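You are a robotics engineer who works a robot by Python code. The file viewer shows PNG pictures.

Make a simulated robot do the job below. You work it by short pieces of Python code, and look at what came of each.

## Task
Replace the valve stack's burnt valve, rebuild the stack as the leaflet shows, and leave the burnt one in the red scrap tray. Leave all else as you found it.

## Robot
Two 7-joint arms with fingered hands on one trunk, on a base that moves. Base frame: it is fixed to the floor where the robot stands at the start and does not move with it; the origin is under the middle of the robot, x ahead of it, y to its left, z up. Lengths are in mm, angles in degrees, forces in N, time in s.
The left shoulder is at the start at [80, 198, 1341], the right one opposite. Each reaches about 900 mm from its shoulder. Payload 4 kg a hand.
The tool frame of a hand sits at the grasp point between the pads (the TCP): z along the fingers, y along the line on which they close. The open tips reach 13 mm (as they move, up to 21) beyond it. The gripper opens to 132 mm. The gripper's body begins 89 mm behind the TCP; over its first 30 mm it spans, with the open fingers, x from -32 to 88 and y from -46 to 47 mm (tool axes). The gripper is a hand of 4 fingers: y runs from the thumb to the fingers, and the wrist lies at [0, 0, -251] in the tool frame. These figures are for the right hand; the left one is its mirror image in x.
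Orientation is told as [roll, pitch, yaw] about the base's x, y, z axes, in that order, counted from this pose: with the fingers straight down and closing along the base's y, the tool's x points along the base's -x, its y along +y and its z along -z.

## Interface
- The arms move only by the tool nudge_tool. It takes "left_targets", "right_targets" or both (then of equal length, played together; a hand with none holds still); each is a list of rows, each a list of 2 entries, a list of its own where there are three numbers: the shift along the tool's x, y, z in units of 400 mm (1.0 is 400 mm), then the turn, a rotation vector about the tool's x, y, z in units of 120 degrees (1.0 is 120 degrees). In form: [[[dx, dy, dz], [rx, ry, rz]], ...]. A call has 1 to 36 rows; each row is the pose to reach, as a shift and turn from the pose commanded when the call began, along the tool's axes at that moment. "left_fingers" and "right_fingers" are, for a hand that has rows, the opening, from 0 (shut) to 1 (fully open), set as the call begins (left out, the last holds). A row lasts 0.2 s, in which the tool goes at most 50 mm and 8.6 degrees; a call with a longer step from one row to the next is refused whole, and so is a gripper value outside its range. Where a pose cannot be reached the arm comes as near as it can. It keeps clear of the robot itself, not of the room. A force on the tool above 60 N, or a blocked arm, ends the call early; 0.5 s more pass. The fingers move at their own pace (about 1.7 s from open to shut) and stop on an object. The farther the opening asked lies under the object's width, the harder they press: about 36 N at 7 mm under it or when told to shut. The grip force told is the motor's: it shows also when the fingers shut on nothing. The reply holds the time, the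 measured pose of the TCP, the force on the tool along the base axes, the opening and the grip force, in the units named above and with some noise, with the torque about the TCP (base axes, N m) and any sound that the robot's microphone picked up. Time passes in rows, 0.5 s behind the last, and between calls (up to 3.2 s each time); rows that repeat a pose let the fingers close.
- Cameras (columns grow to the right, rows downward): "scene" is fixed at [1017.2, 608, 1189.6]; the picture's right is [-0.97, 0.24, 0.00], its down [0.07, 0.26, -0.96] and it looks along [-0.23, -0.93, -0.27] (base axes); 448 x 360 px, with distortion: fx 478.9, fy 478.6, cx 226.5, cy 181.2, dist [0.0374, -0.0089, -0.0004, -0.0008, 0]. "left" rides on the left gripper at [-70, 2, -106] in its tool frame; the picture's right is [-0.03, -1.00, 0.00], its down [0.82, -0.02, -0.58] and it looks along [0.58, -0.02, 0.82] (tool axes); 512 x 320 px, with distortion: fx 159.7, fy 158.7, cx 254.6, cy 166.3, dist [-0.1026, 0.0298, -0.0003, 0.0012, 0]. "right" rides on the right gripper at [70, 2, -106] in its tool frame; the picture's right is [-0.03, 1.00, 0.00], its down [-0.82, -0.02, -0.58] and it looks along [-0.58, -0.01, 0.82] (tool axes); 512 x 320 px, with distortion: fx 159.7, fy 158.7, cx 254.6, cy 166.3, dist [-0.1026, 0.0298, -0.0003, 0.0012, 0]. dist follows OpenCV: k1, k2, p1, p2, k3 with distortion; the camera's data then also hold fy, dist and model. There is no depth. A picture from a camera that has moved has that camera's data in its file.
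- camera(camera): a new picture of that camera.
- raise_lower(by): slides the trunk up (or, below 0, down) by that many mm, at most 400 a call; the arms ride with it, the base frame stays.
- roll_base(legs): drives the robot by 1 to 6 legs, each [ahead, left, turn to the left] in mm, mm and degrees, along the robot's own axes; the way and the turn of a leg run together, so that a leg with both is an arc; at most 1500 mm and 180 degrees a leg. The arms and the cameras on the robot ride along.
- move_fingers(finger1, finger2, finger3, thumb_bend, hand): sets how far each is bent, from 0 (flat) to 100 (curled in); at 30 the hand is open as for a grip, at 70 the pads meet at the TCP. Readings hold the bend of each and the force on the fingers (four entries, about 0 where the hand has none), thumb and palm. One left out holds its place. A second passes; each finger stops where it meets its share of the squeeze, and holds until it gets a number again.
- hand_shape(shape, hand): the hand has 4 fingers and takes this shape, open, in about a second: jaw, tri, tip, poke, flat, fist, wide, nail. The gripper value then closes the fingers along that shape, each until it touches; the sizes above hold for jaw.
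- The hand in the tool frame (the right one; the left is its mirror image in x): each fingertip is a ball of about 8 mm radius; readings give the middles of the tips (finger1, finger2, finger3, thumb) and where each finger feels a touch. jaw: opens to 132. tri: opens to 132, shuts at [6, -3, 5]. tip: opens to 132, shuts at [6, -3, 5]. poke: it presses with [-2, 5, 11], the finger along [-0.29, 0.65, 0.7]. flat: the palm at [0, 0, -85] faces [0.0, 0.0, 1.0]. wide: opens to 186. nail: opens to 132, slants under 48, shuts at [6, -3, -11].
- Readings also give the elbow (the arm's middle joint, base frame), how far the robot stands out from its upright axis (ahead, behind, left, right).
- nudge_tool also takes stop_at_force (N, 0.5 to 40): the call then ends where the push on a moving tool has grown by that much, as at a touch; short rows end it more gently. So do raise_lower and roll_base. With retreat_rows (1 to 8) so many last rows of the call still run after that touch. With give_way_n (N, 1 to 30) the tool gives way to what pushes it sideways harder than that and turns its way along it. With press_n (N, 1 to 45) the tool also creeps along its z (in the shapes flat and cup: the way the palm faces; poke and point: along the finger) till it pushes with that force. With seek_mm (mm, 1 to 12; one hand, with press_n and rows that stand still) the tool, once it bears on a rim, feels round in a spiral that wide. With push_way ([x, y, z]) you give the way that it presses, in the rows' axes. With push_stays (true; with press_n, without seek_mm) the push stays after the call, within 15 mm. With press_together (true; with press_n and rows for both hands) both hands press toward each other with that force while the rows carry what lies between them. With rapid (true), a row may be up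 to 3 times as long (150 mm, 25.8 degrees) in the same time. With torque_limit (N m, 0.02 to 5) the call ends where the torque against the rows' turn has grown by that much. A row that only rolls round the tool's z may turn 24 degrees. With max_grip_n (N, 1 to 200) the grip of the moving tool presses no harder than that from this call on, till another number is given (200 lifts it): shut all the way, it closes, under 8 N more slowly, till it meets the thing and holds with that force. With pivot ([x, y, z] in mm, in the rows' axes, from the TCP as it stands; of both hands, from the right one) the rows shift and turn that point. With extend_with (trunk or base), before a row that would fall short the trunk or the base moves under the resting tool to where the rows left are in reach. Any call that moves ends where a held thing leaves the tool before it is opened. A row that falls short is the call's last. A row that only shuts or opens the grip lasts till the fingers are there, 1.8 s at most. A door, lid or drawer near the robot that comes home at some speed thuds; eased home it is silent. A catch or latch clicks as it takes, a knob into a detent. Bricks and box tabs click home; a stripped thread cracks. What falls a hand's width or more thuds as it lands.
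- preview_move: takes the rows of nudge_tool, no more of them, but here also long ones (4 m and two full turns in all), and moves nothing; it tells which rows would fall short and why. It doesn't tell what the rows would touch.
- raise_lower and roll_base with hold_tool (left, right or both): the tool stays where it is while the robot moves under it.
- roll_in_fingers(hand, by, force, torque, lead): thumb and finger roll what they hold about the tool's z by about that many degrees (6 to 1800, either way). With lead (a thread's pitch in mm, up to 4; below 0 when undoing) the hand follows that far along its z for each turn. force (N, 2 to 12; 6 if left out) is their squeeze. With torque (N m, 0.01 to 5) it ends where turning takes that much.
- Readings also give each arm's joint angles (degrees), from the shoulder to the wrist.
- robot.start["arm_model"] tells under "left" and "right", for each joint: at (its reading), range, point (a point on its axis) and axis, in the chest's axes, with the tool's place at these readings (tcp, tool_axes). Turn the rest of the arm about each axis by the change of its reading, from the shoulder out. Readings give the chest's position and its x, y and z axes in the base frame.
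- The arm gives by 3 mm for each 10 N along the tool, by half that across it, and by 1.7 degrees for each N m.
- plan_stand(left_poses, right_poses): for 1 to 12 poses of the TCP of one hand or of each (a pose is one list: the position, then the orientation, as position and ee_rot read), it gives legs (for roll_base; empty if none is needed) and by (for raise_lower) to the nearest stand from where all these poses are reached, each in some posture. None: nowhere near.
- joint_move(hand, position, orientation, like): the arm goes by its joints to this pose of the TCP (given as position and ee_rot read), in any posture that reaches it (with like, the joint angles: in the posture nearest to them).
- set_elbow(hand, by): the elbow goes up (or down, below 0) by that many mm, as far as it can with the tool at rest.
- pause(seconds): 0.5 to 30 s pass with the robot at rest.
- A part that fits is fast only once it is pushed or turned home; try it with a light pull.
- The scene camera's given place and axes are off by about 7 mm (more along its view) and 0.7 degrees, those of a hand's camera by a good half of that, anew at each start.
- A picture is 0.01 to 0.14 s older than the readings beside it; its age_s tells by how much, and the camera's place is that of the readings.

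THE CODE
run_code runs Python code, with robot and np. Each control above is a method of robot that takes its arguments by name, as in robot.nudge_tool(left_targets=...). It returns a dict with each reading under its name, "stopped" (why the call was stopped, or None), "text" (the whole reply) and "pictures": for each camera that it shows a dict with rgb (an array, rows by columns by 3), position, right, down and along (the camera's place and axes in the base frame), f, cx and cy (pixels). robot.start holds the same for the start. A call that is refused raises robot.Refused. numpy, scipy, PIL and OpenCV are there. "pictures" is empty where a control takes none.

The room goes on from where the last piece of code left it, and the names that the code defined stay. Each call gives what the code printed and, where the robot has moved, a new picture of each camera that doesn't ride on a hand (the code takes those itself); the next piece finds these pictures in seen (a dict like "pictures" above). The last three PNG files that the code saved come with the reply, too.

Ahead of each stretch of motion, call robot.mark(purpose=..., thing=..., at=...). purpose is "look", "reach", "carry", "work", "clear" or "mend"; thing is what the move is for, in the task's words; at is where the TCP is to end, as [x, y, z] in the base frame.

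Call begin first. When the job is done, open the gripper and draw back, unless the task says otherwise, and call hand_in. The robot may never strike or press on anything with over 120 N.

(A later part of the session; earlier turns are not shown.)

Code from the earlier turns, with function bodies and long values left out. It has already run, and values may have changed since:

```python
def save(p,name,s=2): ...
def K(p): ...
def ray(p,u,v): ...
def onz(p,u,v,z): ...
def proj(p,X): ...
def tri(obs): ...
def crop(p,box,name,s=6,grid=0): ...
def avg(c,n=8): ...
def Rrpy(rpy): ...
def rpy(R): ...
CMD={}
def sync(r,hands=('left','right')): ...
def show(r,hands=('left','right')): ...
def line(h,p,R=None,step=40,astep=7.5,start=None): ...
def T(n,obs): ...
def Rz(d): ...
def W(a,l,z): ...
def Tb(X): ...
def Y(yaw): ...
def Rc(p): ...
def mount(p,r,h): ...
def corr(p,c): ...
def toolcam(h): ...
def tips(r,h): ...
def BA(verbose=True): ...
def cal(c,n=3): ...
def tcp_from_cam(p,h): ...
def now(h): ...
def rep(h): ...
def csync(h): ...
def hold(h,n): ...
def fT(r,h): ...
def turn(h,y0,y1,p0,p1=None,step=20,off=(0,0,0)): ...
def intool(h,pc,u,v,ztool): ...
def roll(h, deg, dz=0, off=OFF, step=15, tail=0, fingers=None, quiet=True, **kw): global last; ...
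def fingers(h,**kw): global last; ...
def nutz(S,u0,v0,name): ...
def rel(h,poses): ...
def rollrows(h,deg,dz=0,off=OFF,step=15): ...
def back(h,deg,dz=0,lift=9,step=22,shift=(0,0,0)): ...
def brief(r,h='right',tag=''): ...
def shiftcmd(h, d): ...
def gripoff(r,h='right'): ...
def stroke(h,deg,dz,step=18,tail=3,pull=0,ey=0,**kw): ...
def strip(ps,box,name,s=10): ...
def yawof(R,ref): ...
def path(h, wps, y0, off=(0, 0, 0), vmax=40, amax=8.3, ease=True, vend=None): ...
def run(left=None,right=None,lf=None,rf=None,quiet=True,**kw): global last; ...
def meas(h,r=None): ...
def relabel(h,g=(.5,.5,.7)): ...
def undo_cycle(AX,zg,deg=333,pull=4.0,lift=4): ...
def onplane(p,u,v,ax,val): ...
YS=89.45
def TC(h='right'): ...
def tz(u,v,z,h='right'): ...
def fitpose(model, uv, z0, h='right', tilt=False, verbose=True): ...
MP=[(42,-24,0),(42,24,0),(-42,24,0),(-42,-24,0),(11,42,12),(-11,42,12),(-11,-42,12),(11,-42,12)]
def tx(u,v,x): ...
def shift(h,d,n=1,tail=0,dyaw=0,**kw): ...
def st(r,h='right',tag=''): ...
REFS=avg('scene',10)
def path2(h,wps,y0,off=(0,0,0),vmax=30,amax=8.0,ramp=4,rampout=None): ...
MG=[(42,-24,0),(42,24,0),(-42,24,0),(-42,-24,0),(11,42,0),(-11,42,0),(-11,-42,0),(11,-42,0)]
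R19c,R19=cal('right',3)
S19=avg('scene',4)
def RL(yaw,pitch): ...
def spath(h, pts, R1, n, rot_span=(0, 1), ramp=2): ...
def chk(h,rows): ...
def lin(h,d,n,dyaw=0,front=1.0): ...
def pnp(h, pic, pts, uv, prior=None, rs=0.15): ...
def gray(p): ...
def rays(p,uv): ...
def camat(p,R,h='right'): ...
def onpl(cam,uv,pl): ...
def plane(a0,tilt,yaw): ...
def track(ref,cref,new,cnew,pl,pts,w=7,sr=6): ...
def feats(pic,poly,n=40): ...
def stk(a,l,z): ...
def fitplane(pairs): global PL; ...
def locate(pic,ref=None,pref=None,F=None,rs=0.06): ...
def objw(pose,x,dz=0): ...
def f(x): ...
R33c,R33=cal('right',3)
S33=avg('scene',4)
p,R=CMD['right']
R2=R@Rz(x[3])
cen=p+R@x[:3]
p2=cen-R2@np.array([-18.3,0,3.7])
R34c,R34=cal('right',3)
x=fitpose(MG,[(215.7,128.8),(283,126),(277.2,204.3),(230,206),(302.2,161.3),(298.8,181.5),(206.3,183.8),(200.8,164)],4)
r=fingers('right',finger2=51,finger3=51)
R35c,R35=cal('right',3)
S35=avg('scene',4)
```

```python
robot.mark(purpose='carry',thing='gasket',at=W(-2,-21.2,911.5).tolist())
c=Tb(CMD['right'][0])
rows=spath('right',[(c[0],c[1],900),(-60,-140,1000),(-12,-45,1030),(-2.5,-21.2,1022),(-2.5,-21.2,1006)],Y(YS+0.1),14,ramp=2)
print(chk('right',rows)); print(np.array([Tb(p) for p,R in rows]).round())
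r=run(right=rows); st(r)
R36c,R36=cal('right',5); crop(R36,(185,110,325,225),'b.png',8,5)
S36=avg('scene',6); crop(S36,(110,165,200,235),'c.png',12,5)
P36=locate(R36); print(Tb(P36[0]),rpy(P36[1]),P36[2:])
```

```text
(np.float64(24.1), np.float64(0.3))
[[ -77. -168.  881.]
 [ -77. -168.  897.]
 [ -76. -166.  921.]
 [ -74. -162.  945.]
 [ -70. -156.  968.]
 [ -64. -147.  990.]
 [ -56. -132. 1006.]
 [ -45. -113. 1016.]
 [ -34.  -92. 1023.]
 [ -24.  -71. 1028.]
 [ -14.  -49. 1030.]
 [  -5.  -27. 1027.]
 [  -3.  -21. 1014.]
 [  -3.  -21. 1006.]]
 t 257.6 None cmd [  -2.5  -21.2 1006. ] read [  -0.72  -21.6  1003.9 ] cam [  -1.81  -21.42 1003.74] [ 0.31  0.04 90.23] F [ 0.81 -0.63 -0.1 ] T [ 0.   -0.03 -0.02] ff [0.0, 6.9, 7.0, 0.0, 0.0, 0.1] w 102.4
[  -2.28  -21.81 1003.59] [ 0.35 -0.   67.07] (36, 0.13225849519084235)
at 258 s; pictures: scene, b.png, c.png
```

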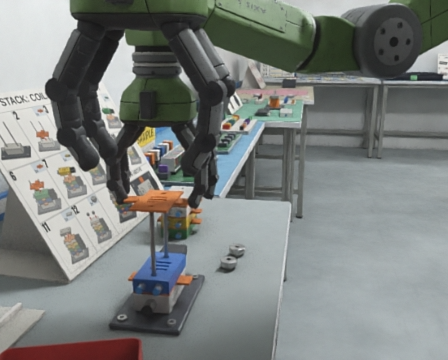

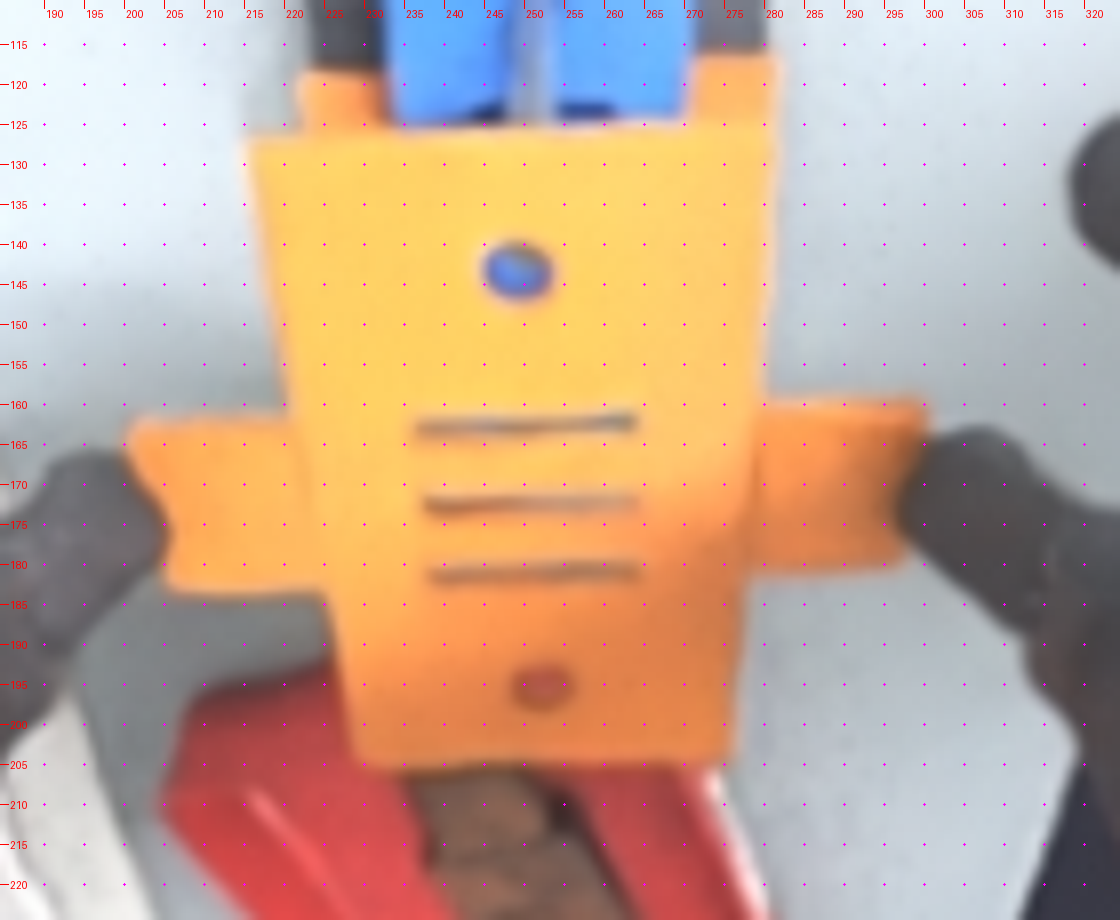

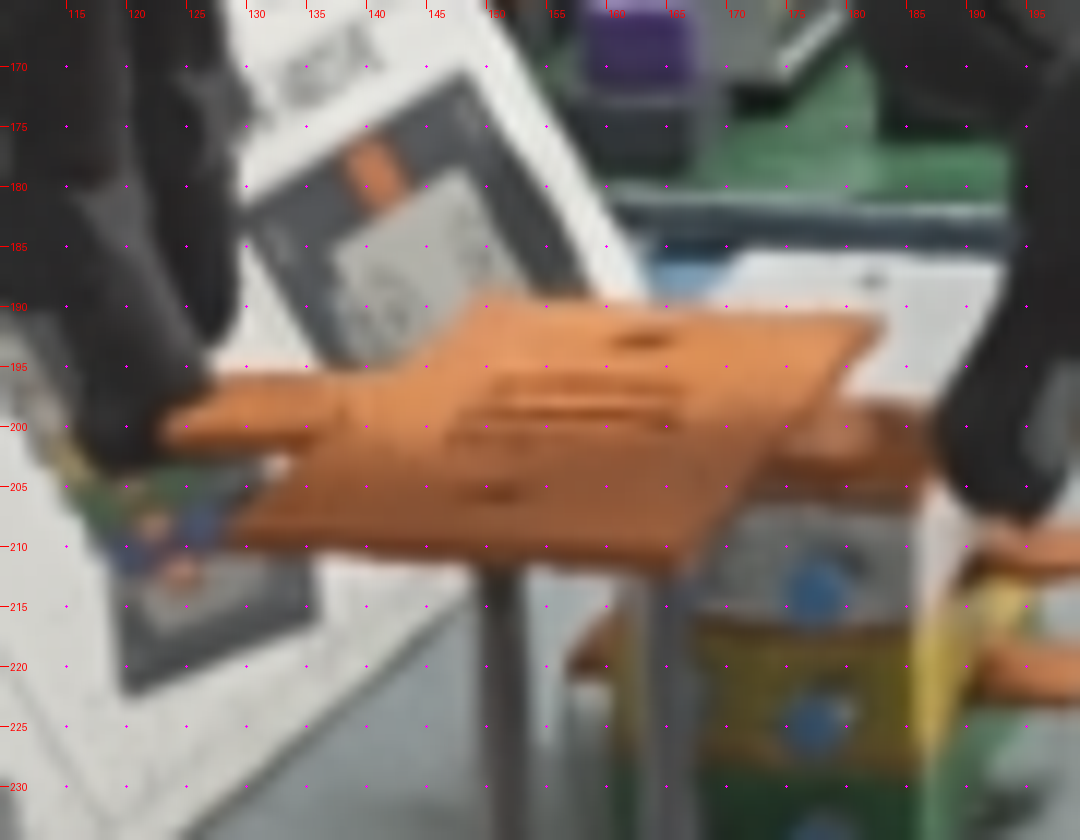

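```python
uv=[(215,128.3),(282,125.7),(276.3,204.5),(229,205.7),(301,160.7),(298,181),(205.3,183.5),(200,163.3),(249.2,143.4),(252.4,195.4)]
xg=fitpose(MG+[(28,0,0),(-28,0,0)],uv,4); fitpose(MG+[(28,0,0),(-28,0,0)],uv,4,tilt=True)
print(objw(P36,xg,3))
```

```text
pose [-17.08  -0.6    4.55  -0.08] res [-0.1 -0.6 -0.1 -0.2 -0.1 -0.   0.3 -0.2  0.2  0.2 -0.2  0.1  0.2 -0.2  0.   0.4 -0.   0.5 -0.3  0.1]
pose [-17.12  -0.59   4.61  -0.02   0.24  -0.11] res [ 0.  -0.6 -0.1 -0.2 -0.1 -0.1  0.3 -0.1  0.2  0.1 -0.2 -0.   0.2 -0.1  0.   0.4  0.   0.4 -0.3  0.1]
(array([ -1.74,  -4.73, 996.03]), array([ -1.67, -32.73, 996.03]), array([ -1.81,  23.27, 996.03]))
at 258 s; pictures: none, as the robot has not moved
```

```python
rows=lin('right',(-0.5,0.9,-14),8,front=5,dyaw=-0.7)
r=run(right=rows,stop_at_force=2.5); st(r); print(r.get('right_touch'))
R37c,R37=cal('right',3); crop(R37,(185,110,325,225),'b.png',8,5)
S37=avg('scene',4); crop(S37,(110,165,200,235),'c.png',10,5)
```

```text
t 259.2 stopped in row 5 (right hand): the force on the tool changed by as much as was asked; the commanded pose now lies on the row's line, as far along as the tool got cmd [ -3.   -20.3  999.35] read [ -2.37 -20.02 999.7 ] cam [ -2.53 -20.56 998.98] [-0.08 -0.07 89.21] F [ 0.27 -1.41 -0.3 ] T [-0.04  0.    0.  ] ff [0.0, 7.3, 7.2, 0.1, 0.1, 0.0] w 102.4
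[None, [-17.6, 41.5, 5.8], [-18.7, -43.6, 5.5], None]
at 259 s; pictures: scene, b.png, c.png
```

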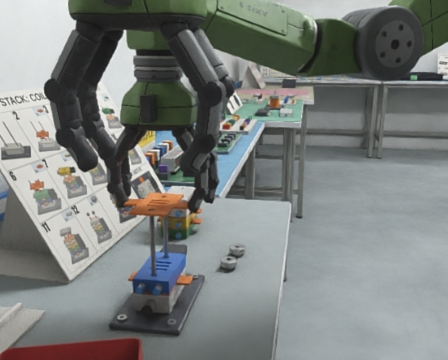

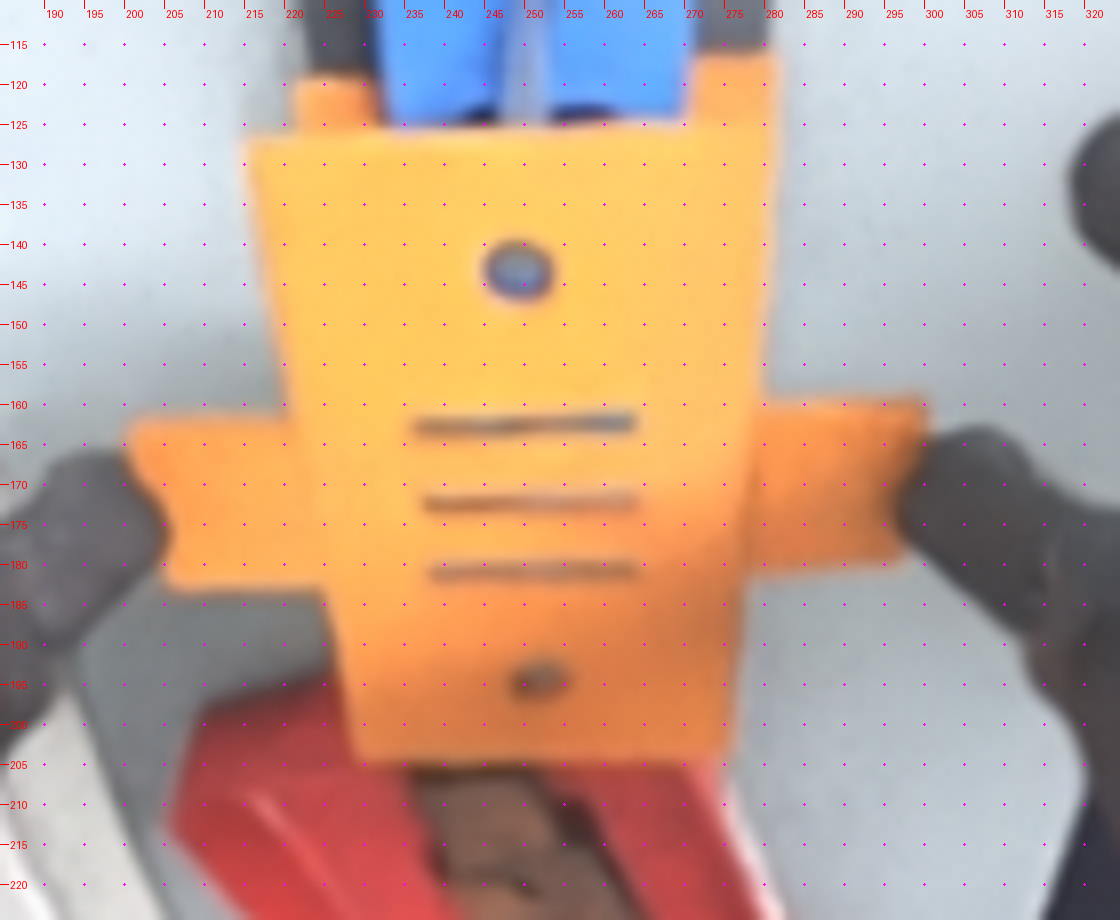

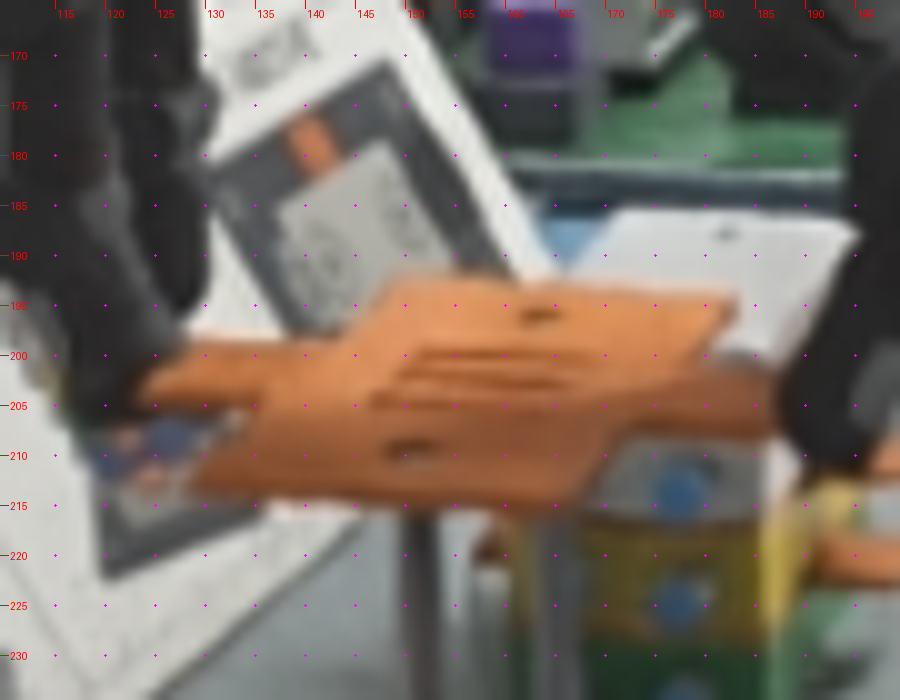

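```python
P37=locate(R37); print(Tb(P37[0]),rpy(P37[1]),P37[2:]); print(objw(P37,xg,3))
r=robot.pause(seconds=0.5); last=r; st(r)
```

```text
[ -3.15 -20.47 998.42] [-0.05 -0.07 66.08] (37, 0.1093527847304411)
(array([ -2.27,  -3.39, 990.88]), array([ -2.68, -31.39, 990.85]), array([ -1.86,  24.6 , 990.91]))
 t 259.7 None cmd [ -3.   -20.3  999.35] read [  -2.68  -20.04 1000.  ] cam [ -2.75 -20.66 999.2 ] [-0.11 -0.07 89.21] F [-0.31 -0.01 -0.09] T [-0.02  0.01 -0.01] ff [0.0, 7.1, 7.1, 0.0, 0.0, 0.0] w 102.4
at 260 s; pictures: scene
```

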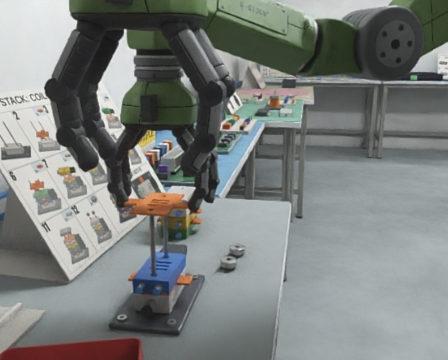

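```python
rows=lin('right',(0.1,-0.4,-14),7,front=6); rows+=[rows[-1]]*2
r=run(right=rows,stop_at_force=4); st(r); print(r.get('right_touch'))
R38c,R38=cal('right',3); crop(R38,(185,110,325,225),'b.png',8,5)
S38=avg('scene',4); crop(S38,(110,165,200,235),'c.png',10,5)
P38=locate(R38); print(objw(P38,xg,3))
```

```text
t 261.6 None cmd [ -2.9  -20.7  985.35] read [ -3.85 -20.1  986.2 ] cam [ -3.27 -20.89 985.76] [ 0.03  0.03 89.35] F [ 0.01  0.2  -0.02] T [0.02 0.01 0.02] ff [0.0, 7.2, 7.2, 0.0, 0.1, 0.0] w 102.4
[None, [-19.0, 40.8, 5.7], [-17.5, -42.4, 6.4], None]
(array([ -2.28,  -4.49, 977.84]), array([ -2.64, -32.49, 977.83]), array([ -1.91,  23.51, 977.85]))
at 262 s; pictures: scene, b.png, c.png
```

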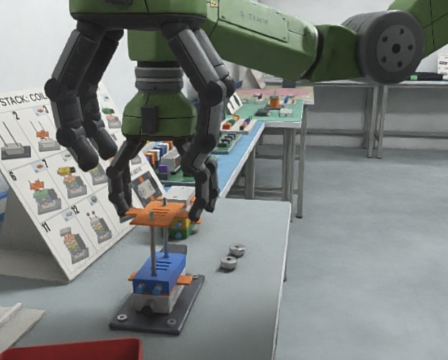

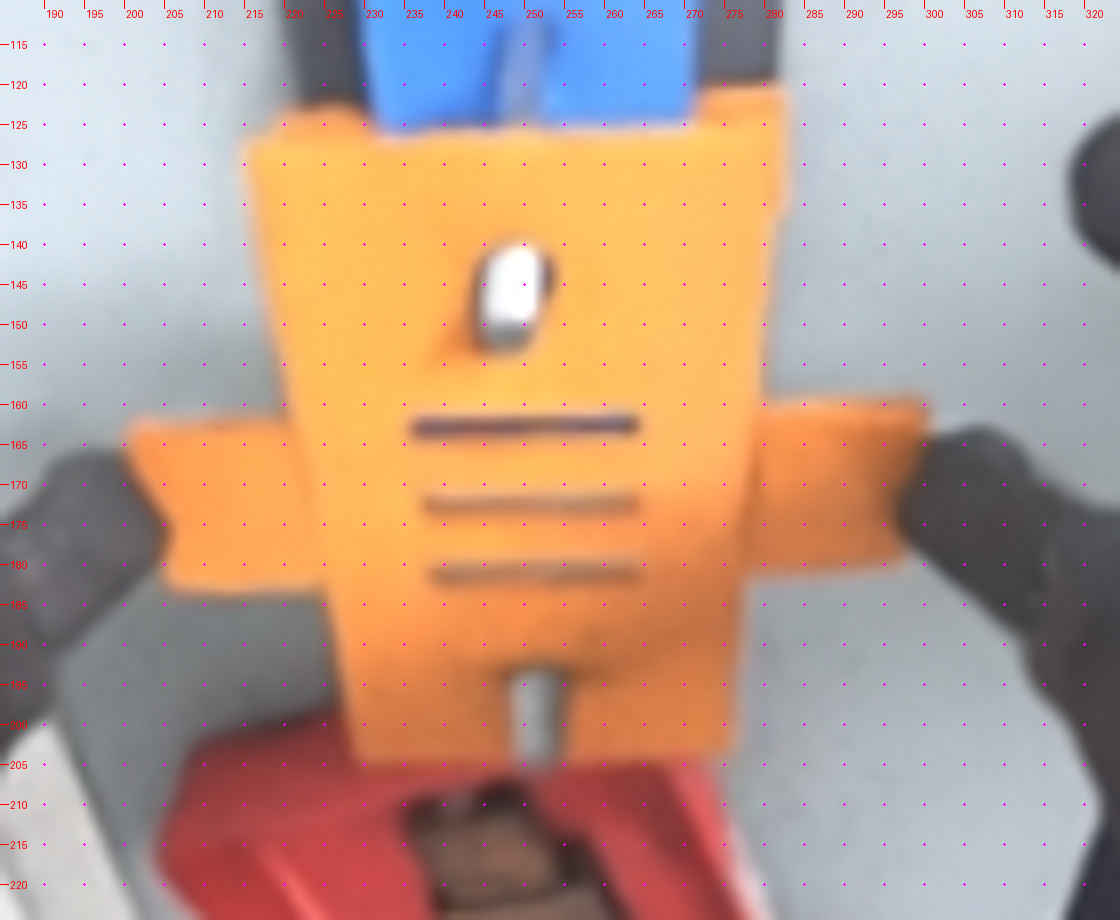

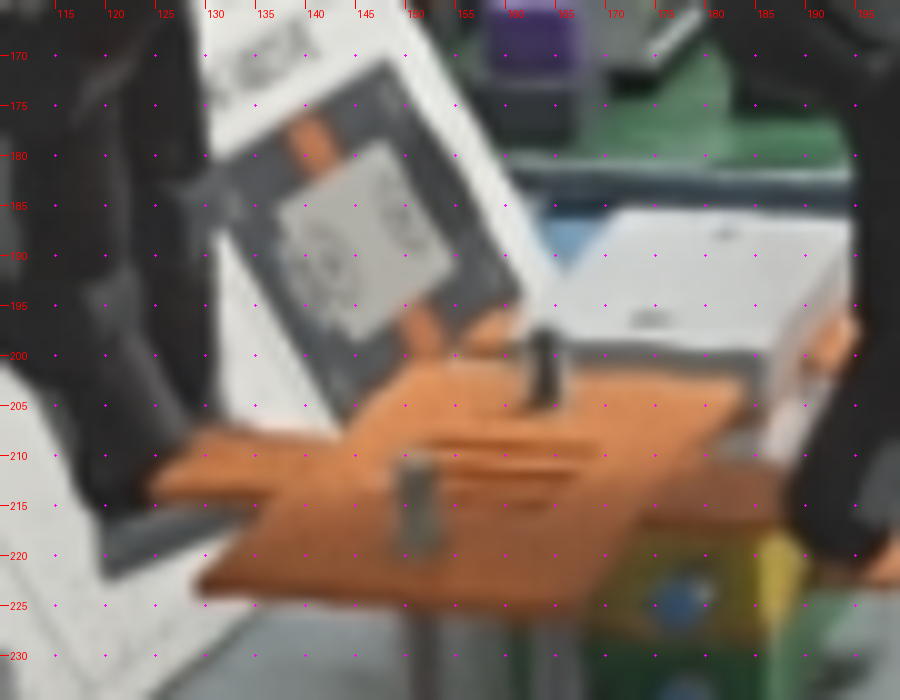

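```python
r=shift('right',(0,0.2,-76),n=16,stop_at_force=4); st(r); print(r.get('right_touch'))
R39c,R39=cal('right',3); crop(R39,(185,70,325,225),'b.png',6,5)
S39=avg('scene',4); strip([S19,S39],(105,230,205,310),'c.png',7)
```

```text
t 265.7 stopped in row 16 (right hand): the force on the tool changed by as much as was asked; the commanded pose now lies on the row's line, as far along as the tool got cmd [ -2.9  -20.51 911.96] read [ -2.4 -18.4 911.6] cam [ -2.53 -20.46 912.13] [ 0.   -0.03 89.21] F [ 0.34 -0.29  1.6 ] T [ 0.02  0.01 -0.03] ff [0.0, 7.4, 7.5, 0.0, 0.0, 0.0] w 102.4
[None, [-18.4, 41.1, 6.5], [-17.7, -43.2, 6.4], None]
at 266 s; pictures: scene, b.png, c.png
```

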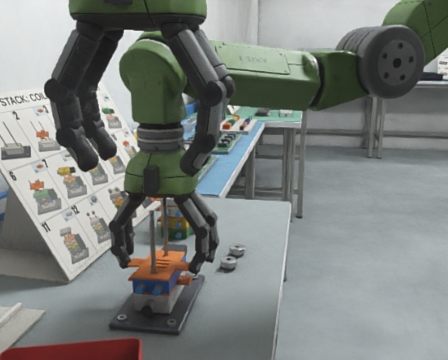

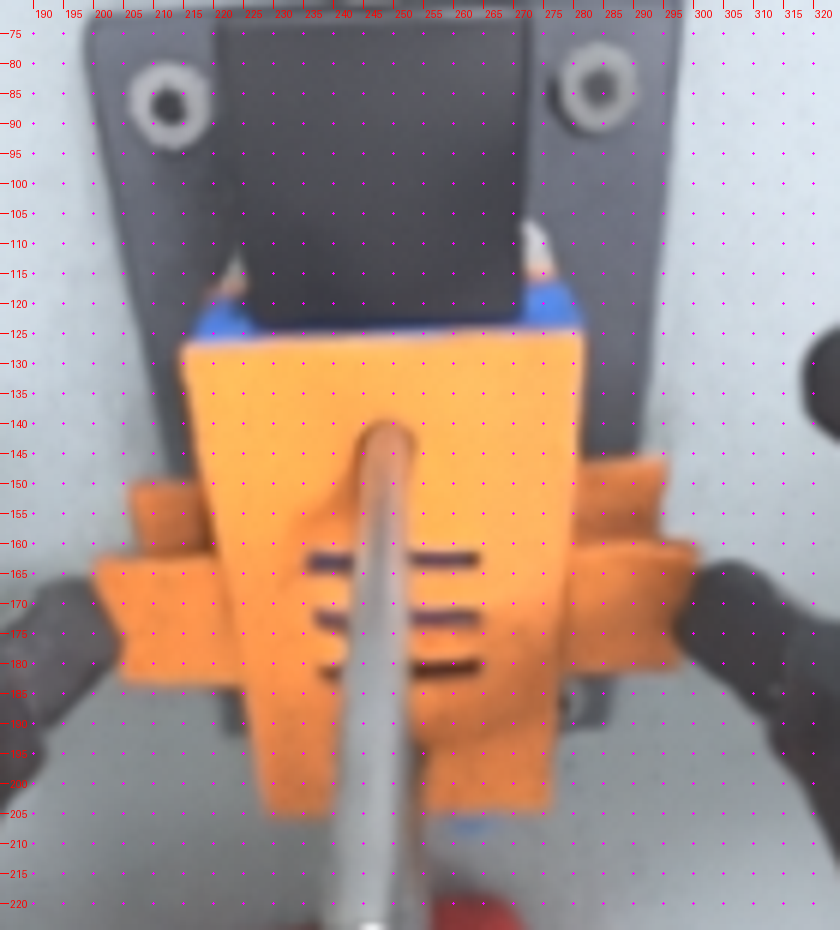

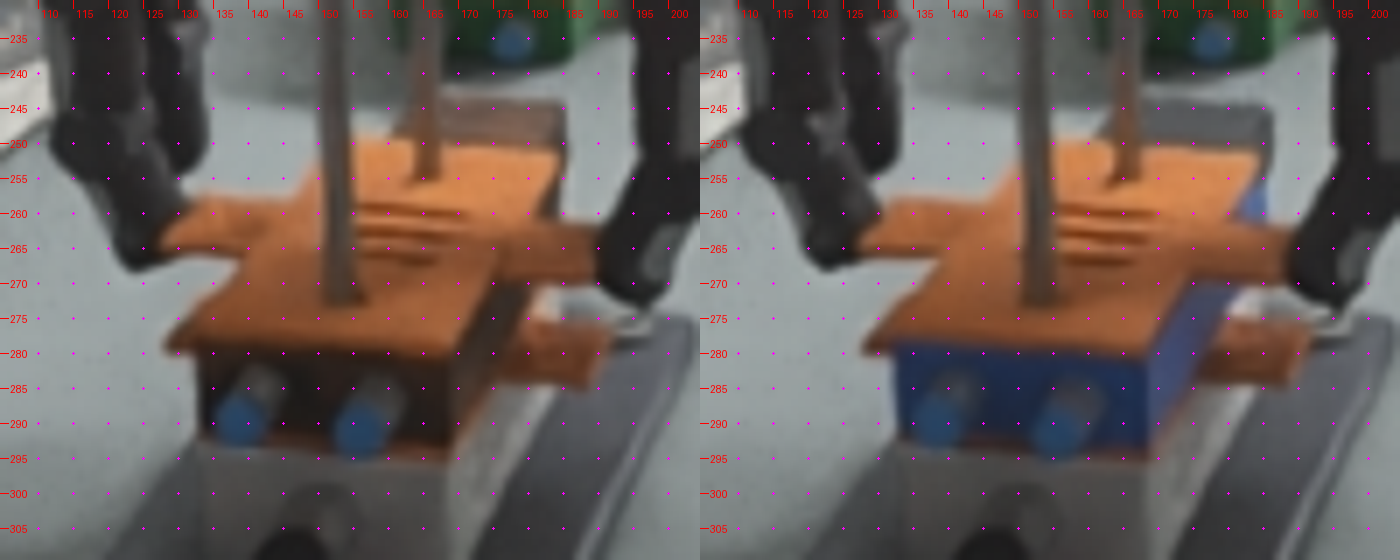

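```python
robot.mark(purpose='reach',thing='green valve with the parts above it',at=W(41,-270,865.5).tolist())
c=Tb(CMD['right'][0])
rows=[(CMD['right'][0]+[0,0,0.5],CMD['right'][1])]*2+spath('right',[(c[0],c[1]-3,935),(2,-90,956),(35,-235,953),(40,-270,925),(40,-270,880)],Y(YS),14)
print(chk('right',rows))
r=run(right=rows,rf=0.76); st(r)
R40c,R40=cal('right',3); crop(R40,(160,90,345,270),'a.png',6,5)
S40=avg('scene',4); crop(S40,(105,170,255,320),'c.png',6,5)
```

```text
(np.float64(28.1), np.float64(0.1))
 t 269.5 None cmd [  40. -270.  880.] read [  41.36 -268.15  879.9 ] cam [  40.68 -269.97  880.66] [ 0.19 -0.38 89.8 ] F [ 0.15  0.93 -0.2 ] T [-0.02 -0.01  0.  ] ff [0.0, 0.0, 0.1, 0.1, 0.0, 0.1] w 100.3
at 269 s; pictures: scene, a.png, c.png
```

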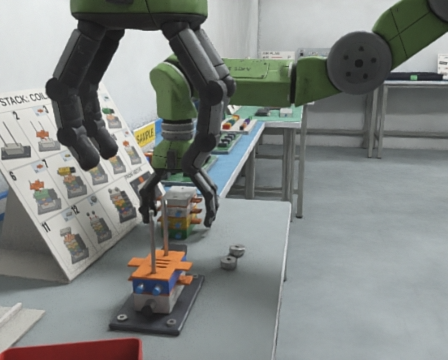

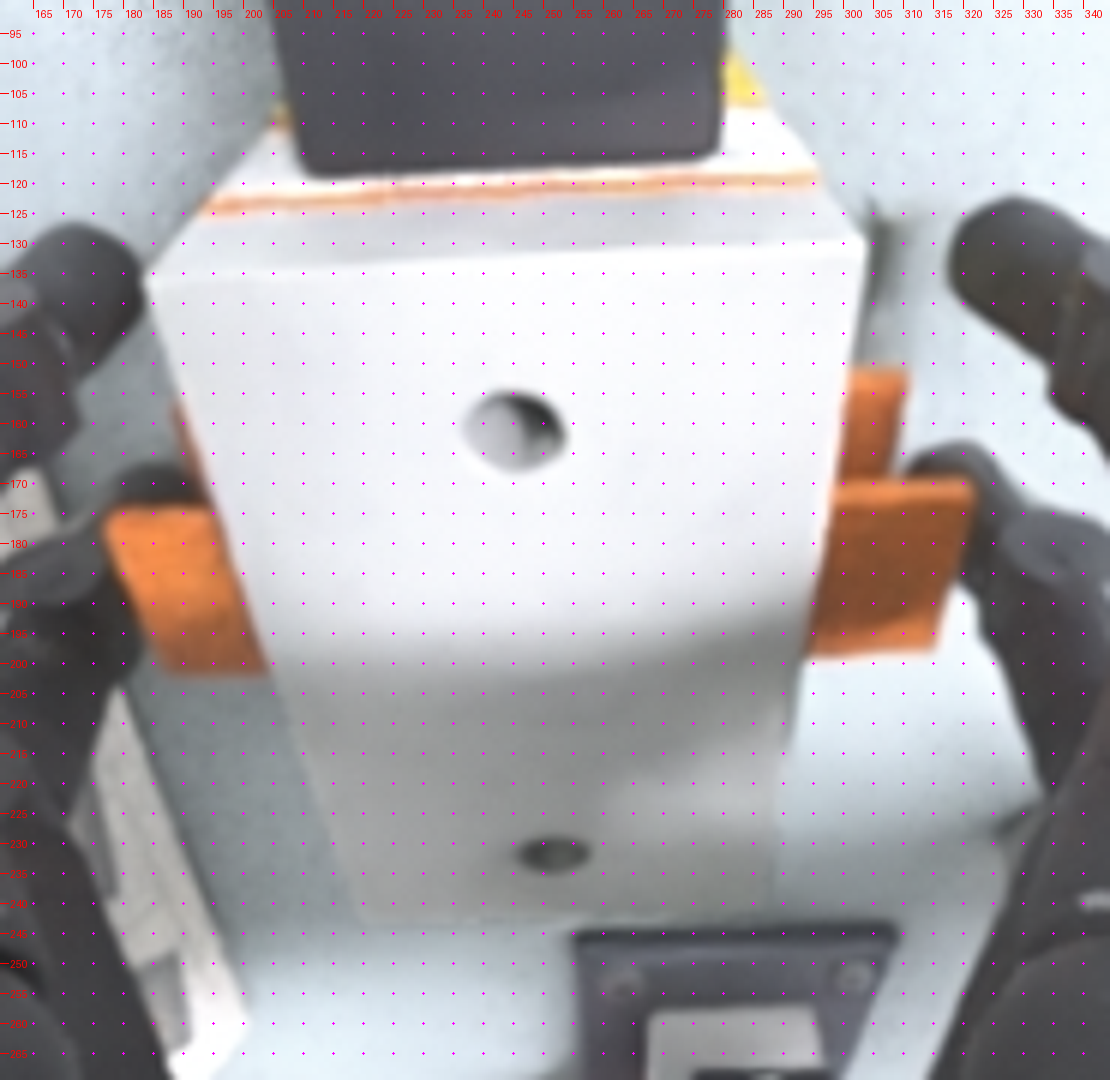

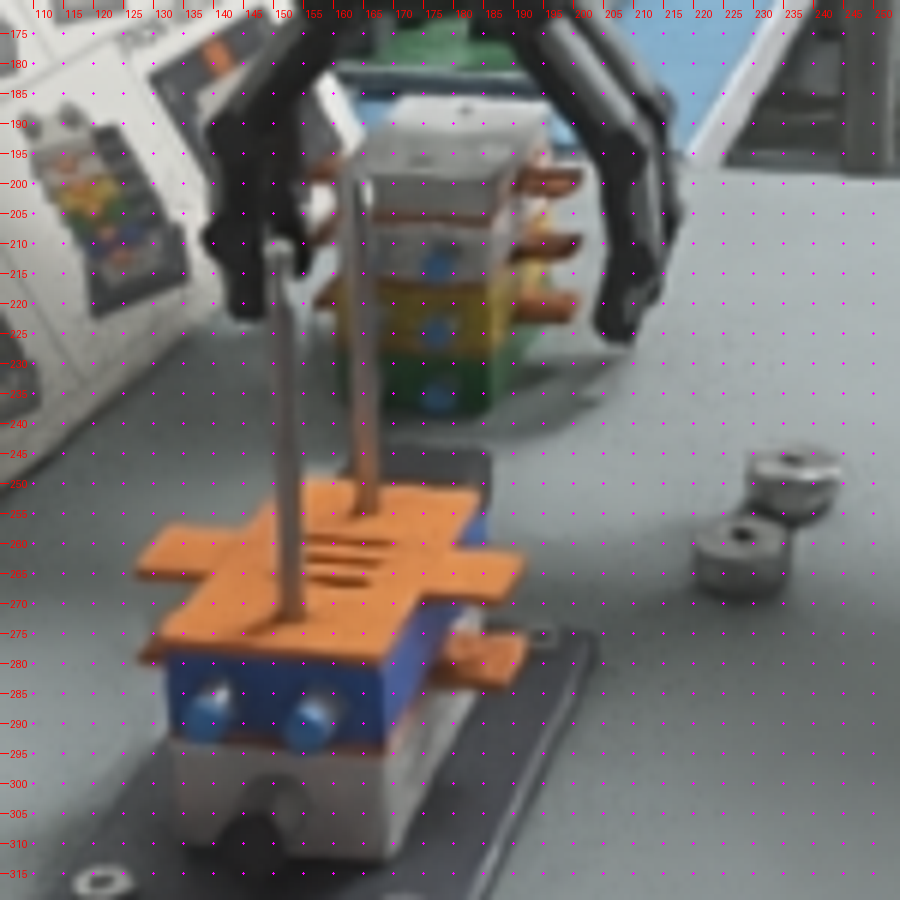

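```python
MP2=MP+[(28,0,0),(-28,0,0)]
x=fitpose(MP2,[(183,137),(304,131.5),(288,241),(220.5,243),(322,171.5),(315.3,197.7),(187.5,202),(176.5,176.5),(245.2,161.3),(251.8,232)],-45)
xt=np.array([-0.1,0.7,-59.8,-0.4]); d=x-xt; print(d)
r=run(right=lin('right',(-d[1],-d[0],-d[2]),4,front=2,dyaw=-d[3]),stop_at_force=5); st(r)
R41c,R41=cal('right',3); crop(R41,(160,120,345,280),'a.png',7,5)
```

```text
pose [ -0.14   0.08 -45.28  -0.94] res [ 0.6 -1.2 -0.8 -1.3 -1.1  0.5 -0.4  0.2  0.2  0.4 -0.   0.8  0.7  0.6  0.8  0.8 -0.1  0.5  0.4  0. ]
[-0.04 -0.62 14.52 -0.54]
 t 270.7 None cmd [  40.62 -269.96  865.48] read [  41.86 -268.05  865.4 ] cam [  42.61 -270.07  865.96] [ 0.26 -0.38 90.19] F [-0.39  0.16  0.3 ] T [-0.01  0.04  0.01] ff [0.1, 0.1, 0.0, 0.0, 0.0, 0.0] w 100.3
at 271 s; pictures: scene, a.png
```

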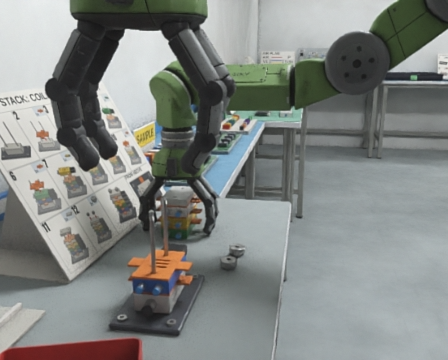

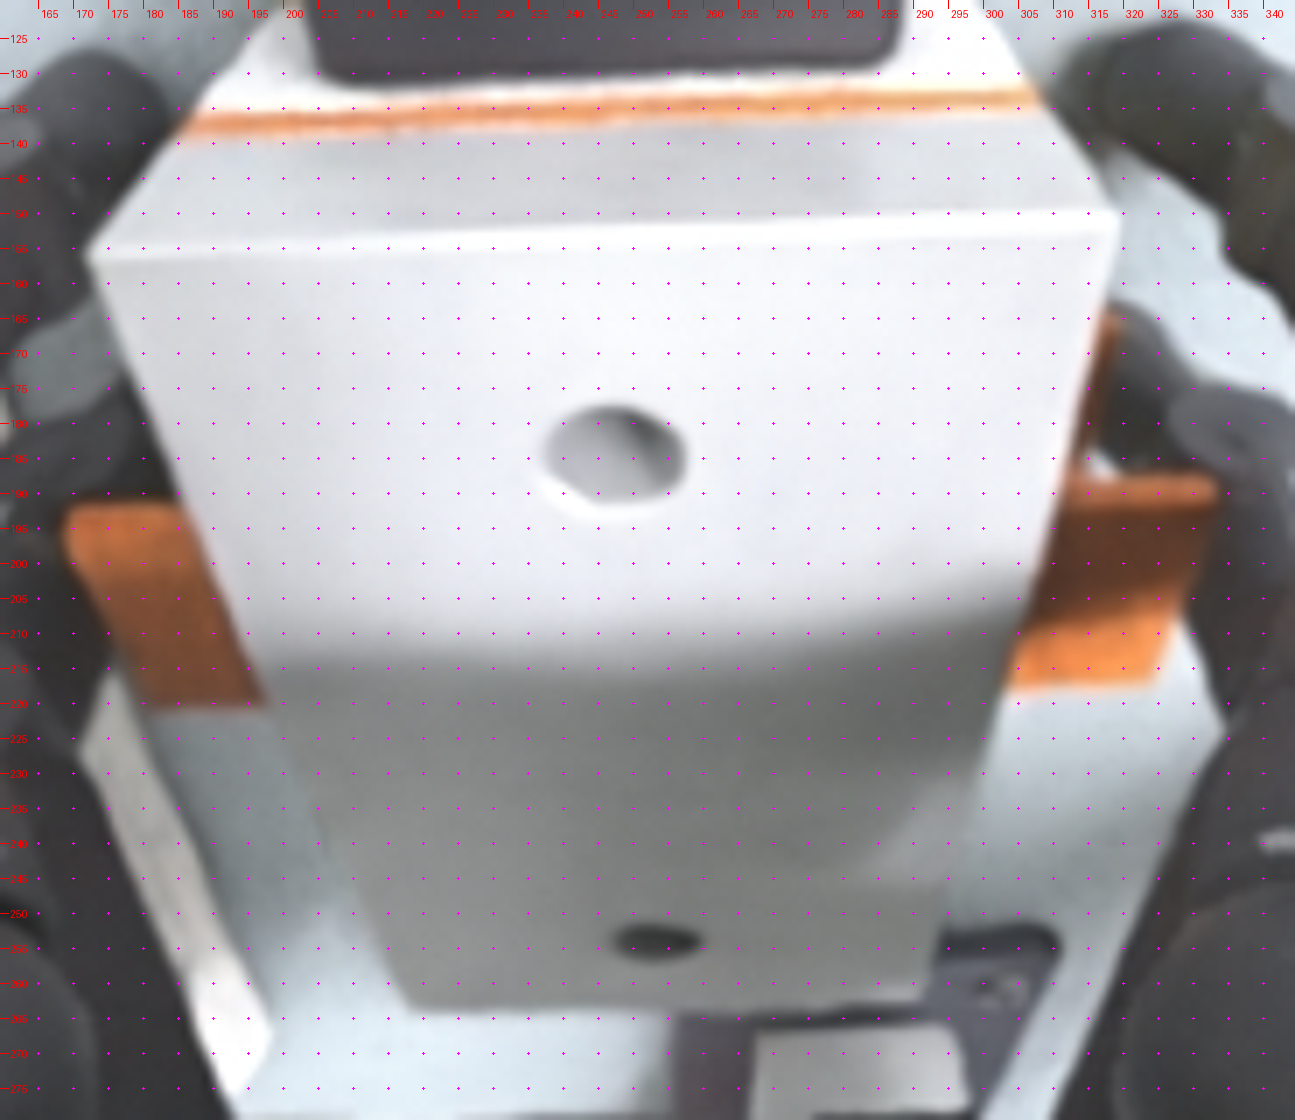

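```python
r=shift('right',(-0.4,0,0),n=1,tail=4,rf=0.42,max_grip_n=30); st(r); print(r['right_fingertips'],r.get('right_touch'))
r=run(right=hold('right',3),rf=0.25,max_grip_n=40); st(r); print(r['right_fingertips'],r.get('right_touch'))
R42c,R42=cal('right',4); crop(R42,(160,120,345,280),'a.png',7,5)
Rgrasp=now('right')[1]; print(rpy(Rgrasp))
```

```text
t 273.2 None cmd [  40.22 -269.96  865.48] read [  43.32 -268.41  865.3 ] cam [  42.52 -268.5   866.07] [ 0.12 -0.22 90.29] F [-0.47  0.03  0.04] T [ 0.02 -0.    0.03] ff [1.2, 0.3, 2.5, 0.1, 0.3, 0.1] w 53.1
[[18.0, 29.4, 4.6], [-17.8, 31.3, 4.7], [-18.0, -30.9, 6.5], [19.2, -38.2, 5.8]] [[15.0, 29.1, 0.3], None, [-17.4, -28.1, 2.8], [11.1, -40.0, -3.4]]
 t 274.9 None cmd [  40.22 -269.96  865.48] read [  41.69 -267.91  864.9 ] cam [  41.85 -267.18  864.67] [ 0.35 -0.23 90.29] F [ 0.01  0.31 -0.15] T [ 0.04 -0.01 -0.02] ff [31.6, 30.0, 33.2, 0.0, 28.3, 0.0] w 46.4
[[18.2, 26.0, 4.3], [-17.9, 27.1, 4.0], [-18.1, -30.5, 3.7], [19.3, -30.8, 4.0]] [[18.5, 22.4, 3.1], [-19.1, 22.3, 4.1], [-18.1, -26.1, 4.5], [18.8, -26.0, 4.1]]
[ 0.35 -0.23 67.29]
at 275 s; pictures: scene, a.png
```

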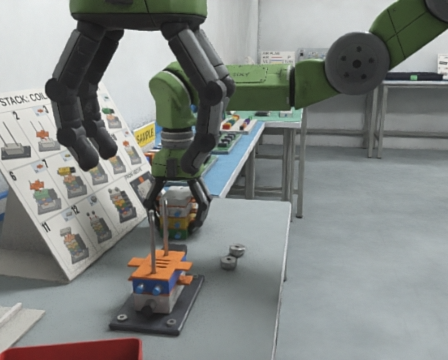

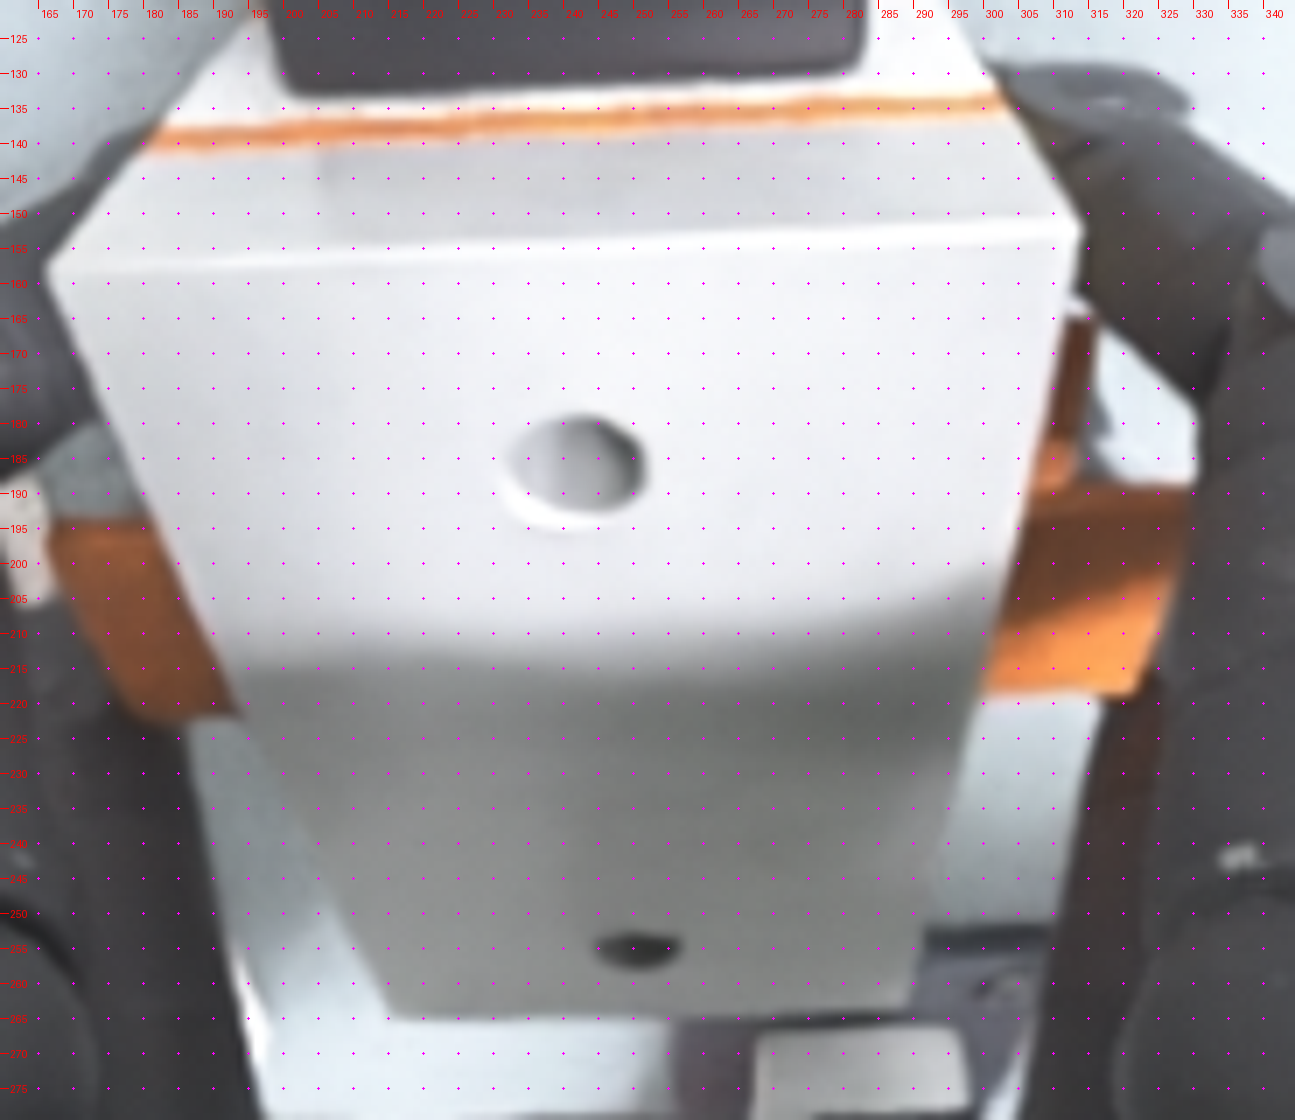

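```python
robot.mark(purpose='carry',thing='green valve with the parts above it',at=W(-3,-4.5,922.5).tolist())
c=Tb(CMD['right'][0])
rows=path2('right',[(c[0],c[1],900,YS+0.5),(36,-248,975,YS+0.5),(16,-130,1034,YS+0.4),(0,-25,1038,YS+0.3),(-3.8,-4.5,1030,YS+0.3),(-3.8,-4.5,1015,YS+0.3)],90,vmax=25,ramp=4,rampout=5)
print(len(rows),chk('right',rows)); print(np.array([Tb(p) for p,R in rows]).round())
r=run(right=rows+[rows[-1]]*2); st(r)
R43c,R43=cal('right',6); crop(R43,(160,120,345,280),'a.png',7,5)
S43=avg('scene',10); strip([REFS,S43],(118,135,190,230),'c.png',10)
P43=locate(R43); print(Tb(P43[0]),rpy(P43[1]),P43[2:])
```

```text
21 (np.float64(23.9), np.float64(0.0))
[[  40. -270.  870.]
 [  40. -270.  880.]
 [  40. -270.  894.]
 [  40. -269.  913.]
 [  39. -264.  937.]
 [  38. -256.  959.]
 [  35. -244.  980.]
 [  32. -227.  996.]
 [  29. -207. 1009.]
 [  25. -186. 1019.]
 [  22. -164. 1027.]
 [  18. -141. 1033.]
 [  14. -117. 1035.]
 [  10.  -94. 1036.]
 [   7.  -70. 1037.]
 [   3.  -46. 1038.]
 [   0.  -27. 1038.]
 [  -3.  -11. 1035.]
 [  -4.   -5. 1027.]
 [  -4.   -5. 1019.]
 [  -4.   -5. 1015.]]
 t 280.2 None cmd [  -3.8   -4.5 1015. ] read [  -3.3    -4.77 1013.5 ] cam [  -3.54   -4.43 1013.68] [ 0.29 -0.32 90.27] F [-0.03 -0.25 -5.94] T [ 0.02 -0.01 -0.03] ff [31.3, 29.9, 33.3, 0.0, 28.5, 0.0] w 46.4
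[  -4.3    -4.86 1013.69] [ 0.32 -0.31 67.15] (37, 0.1232077447624191)
at 280 s; pictures: scene, a.png, c.png
```

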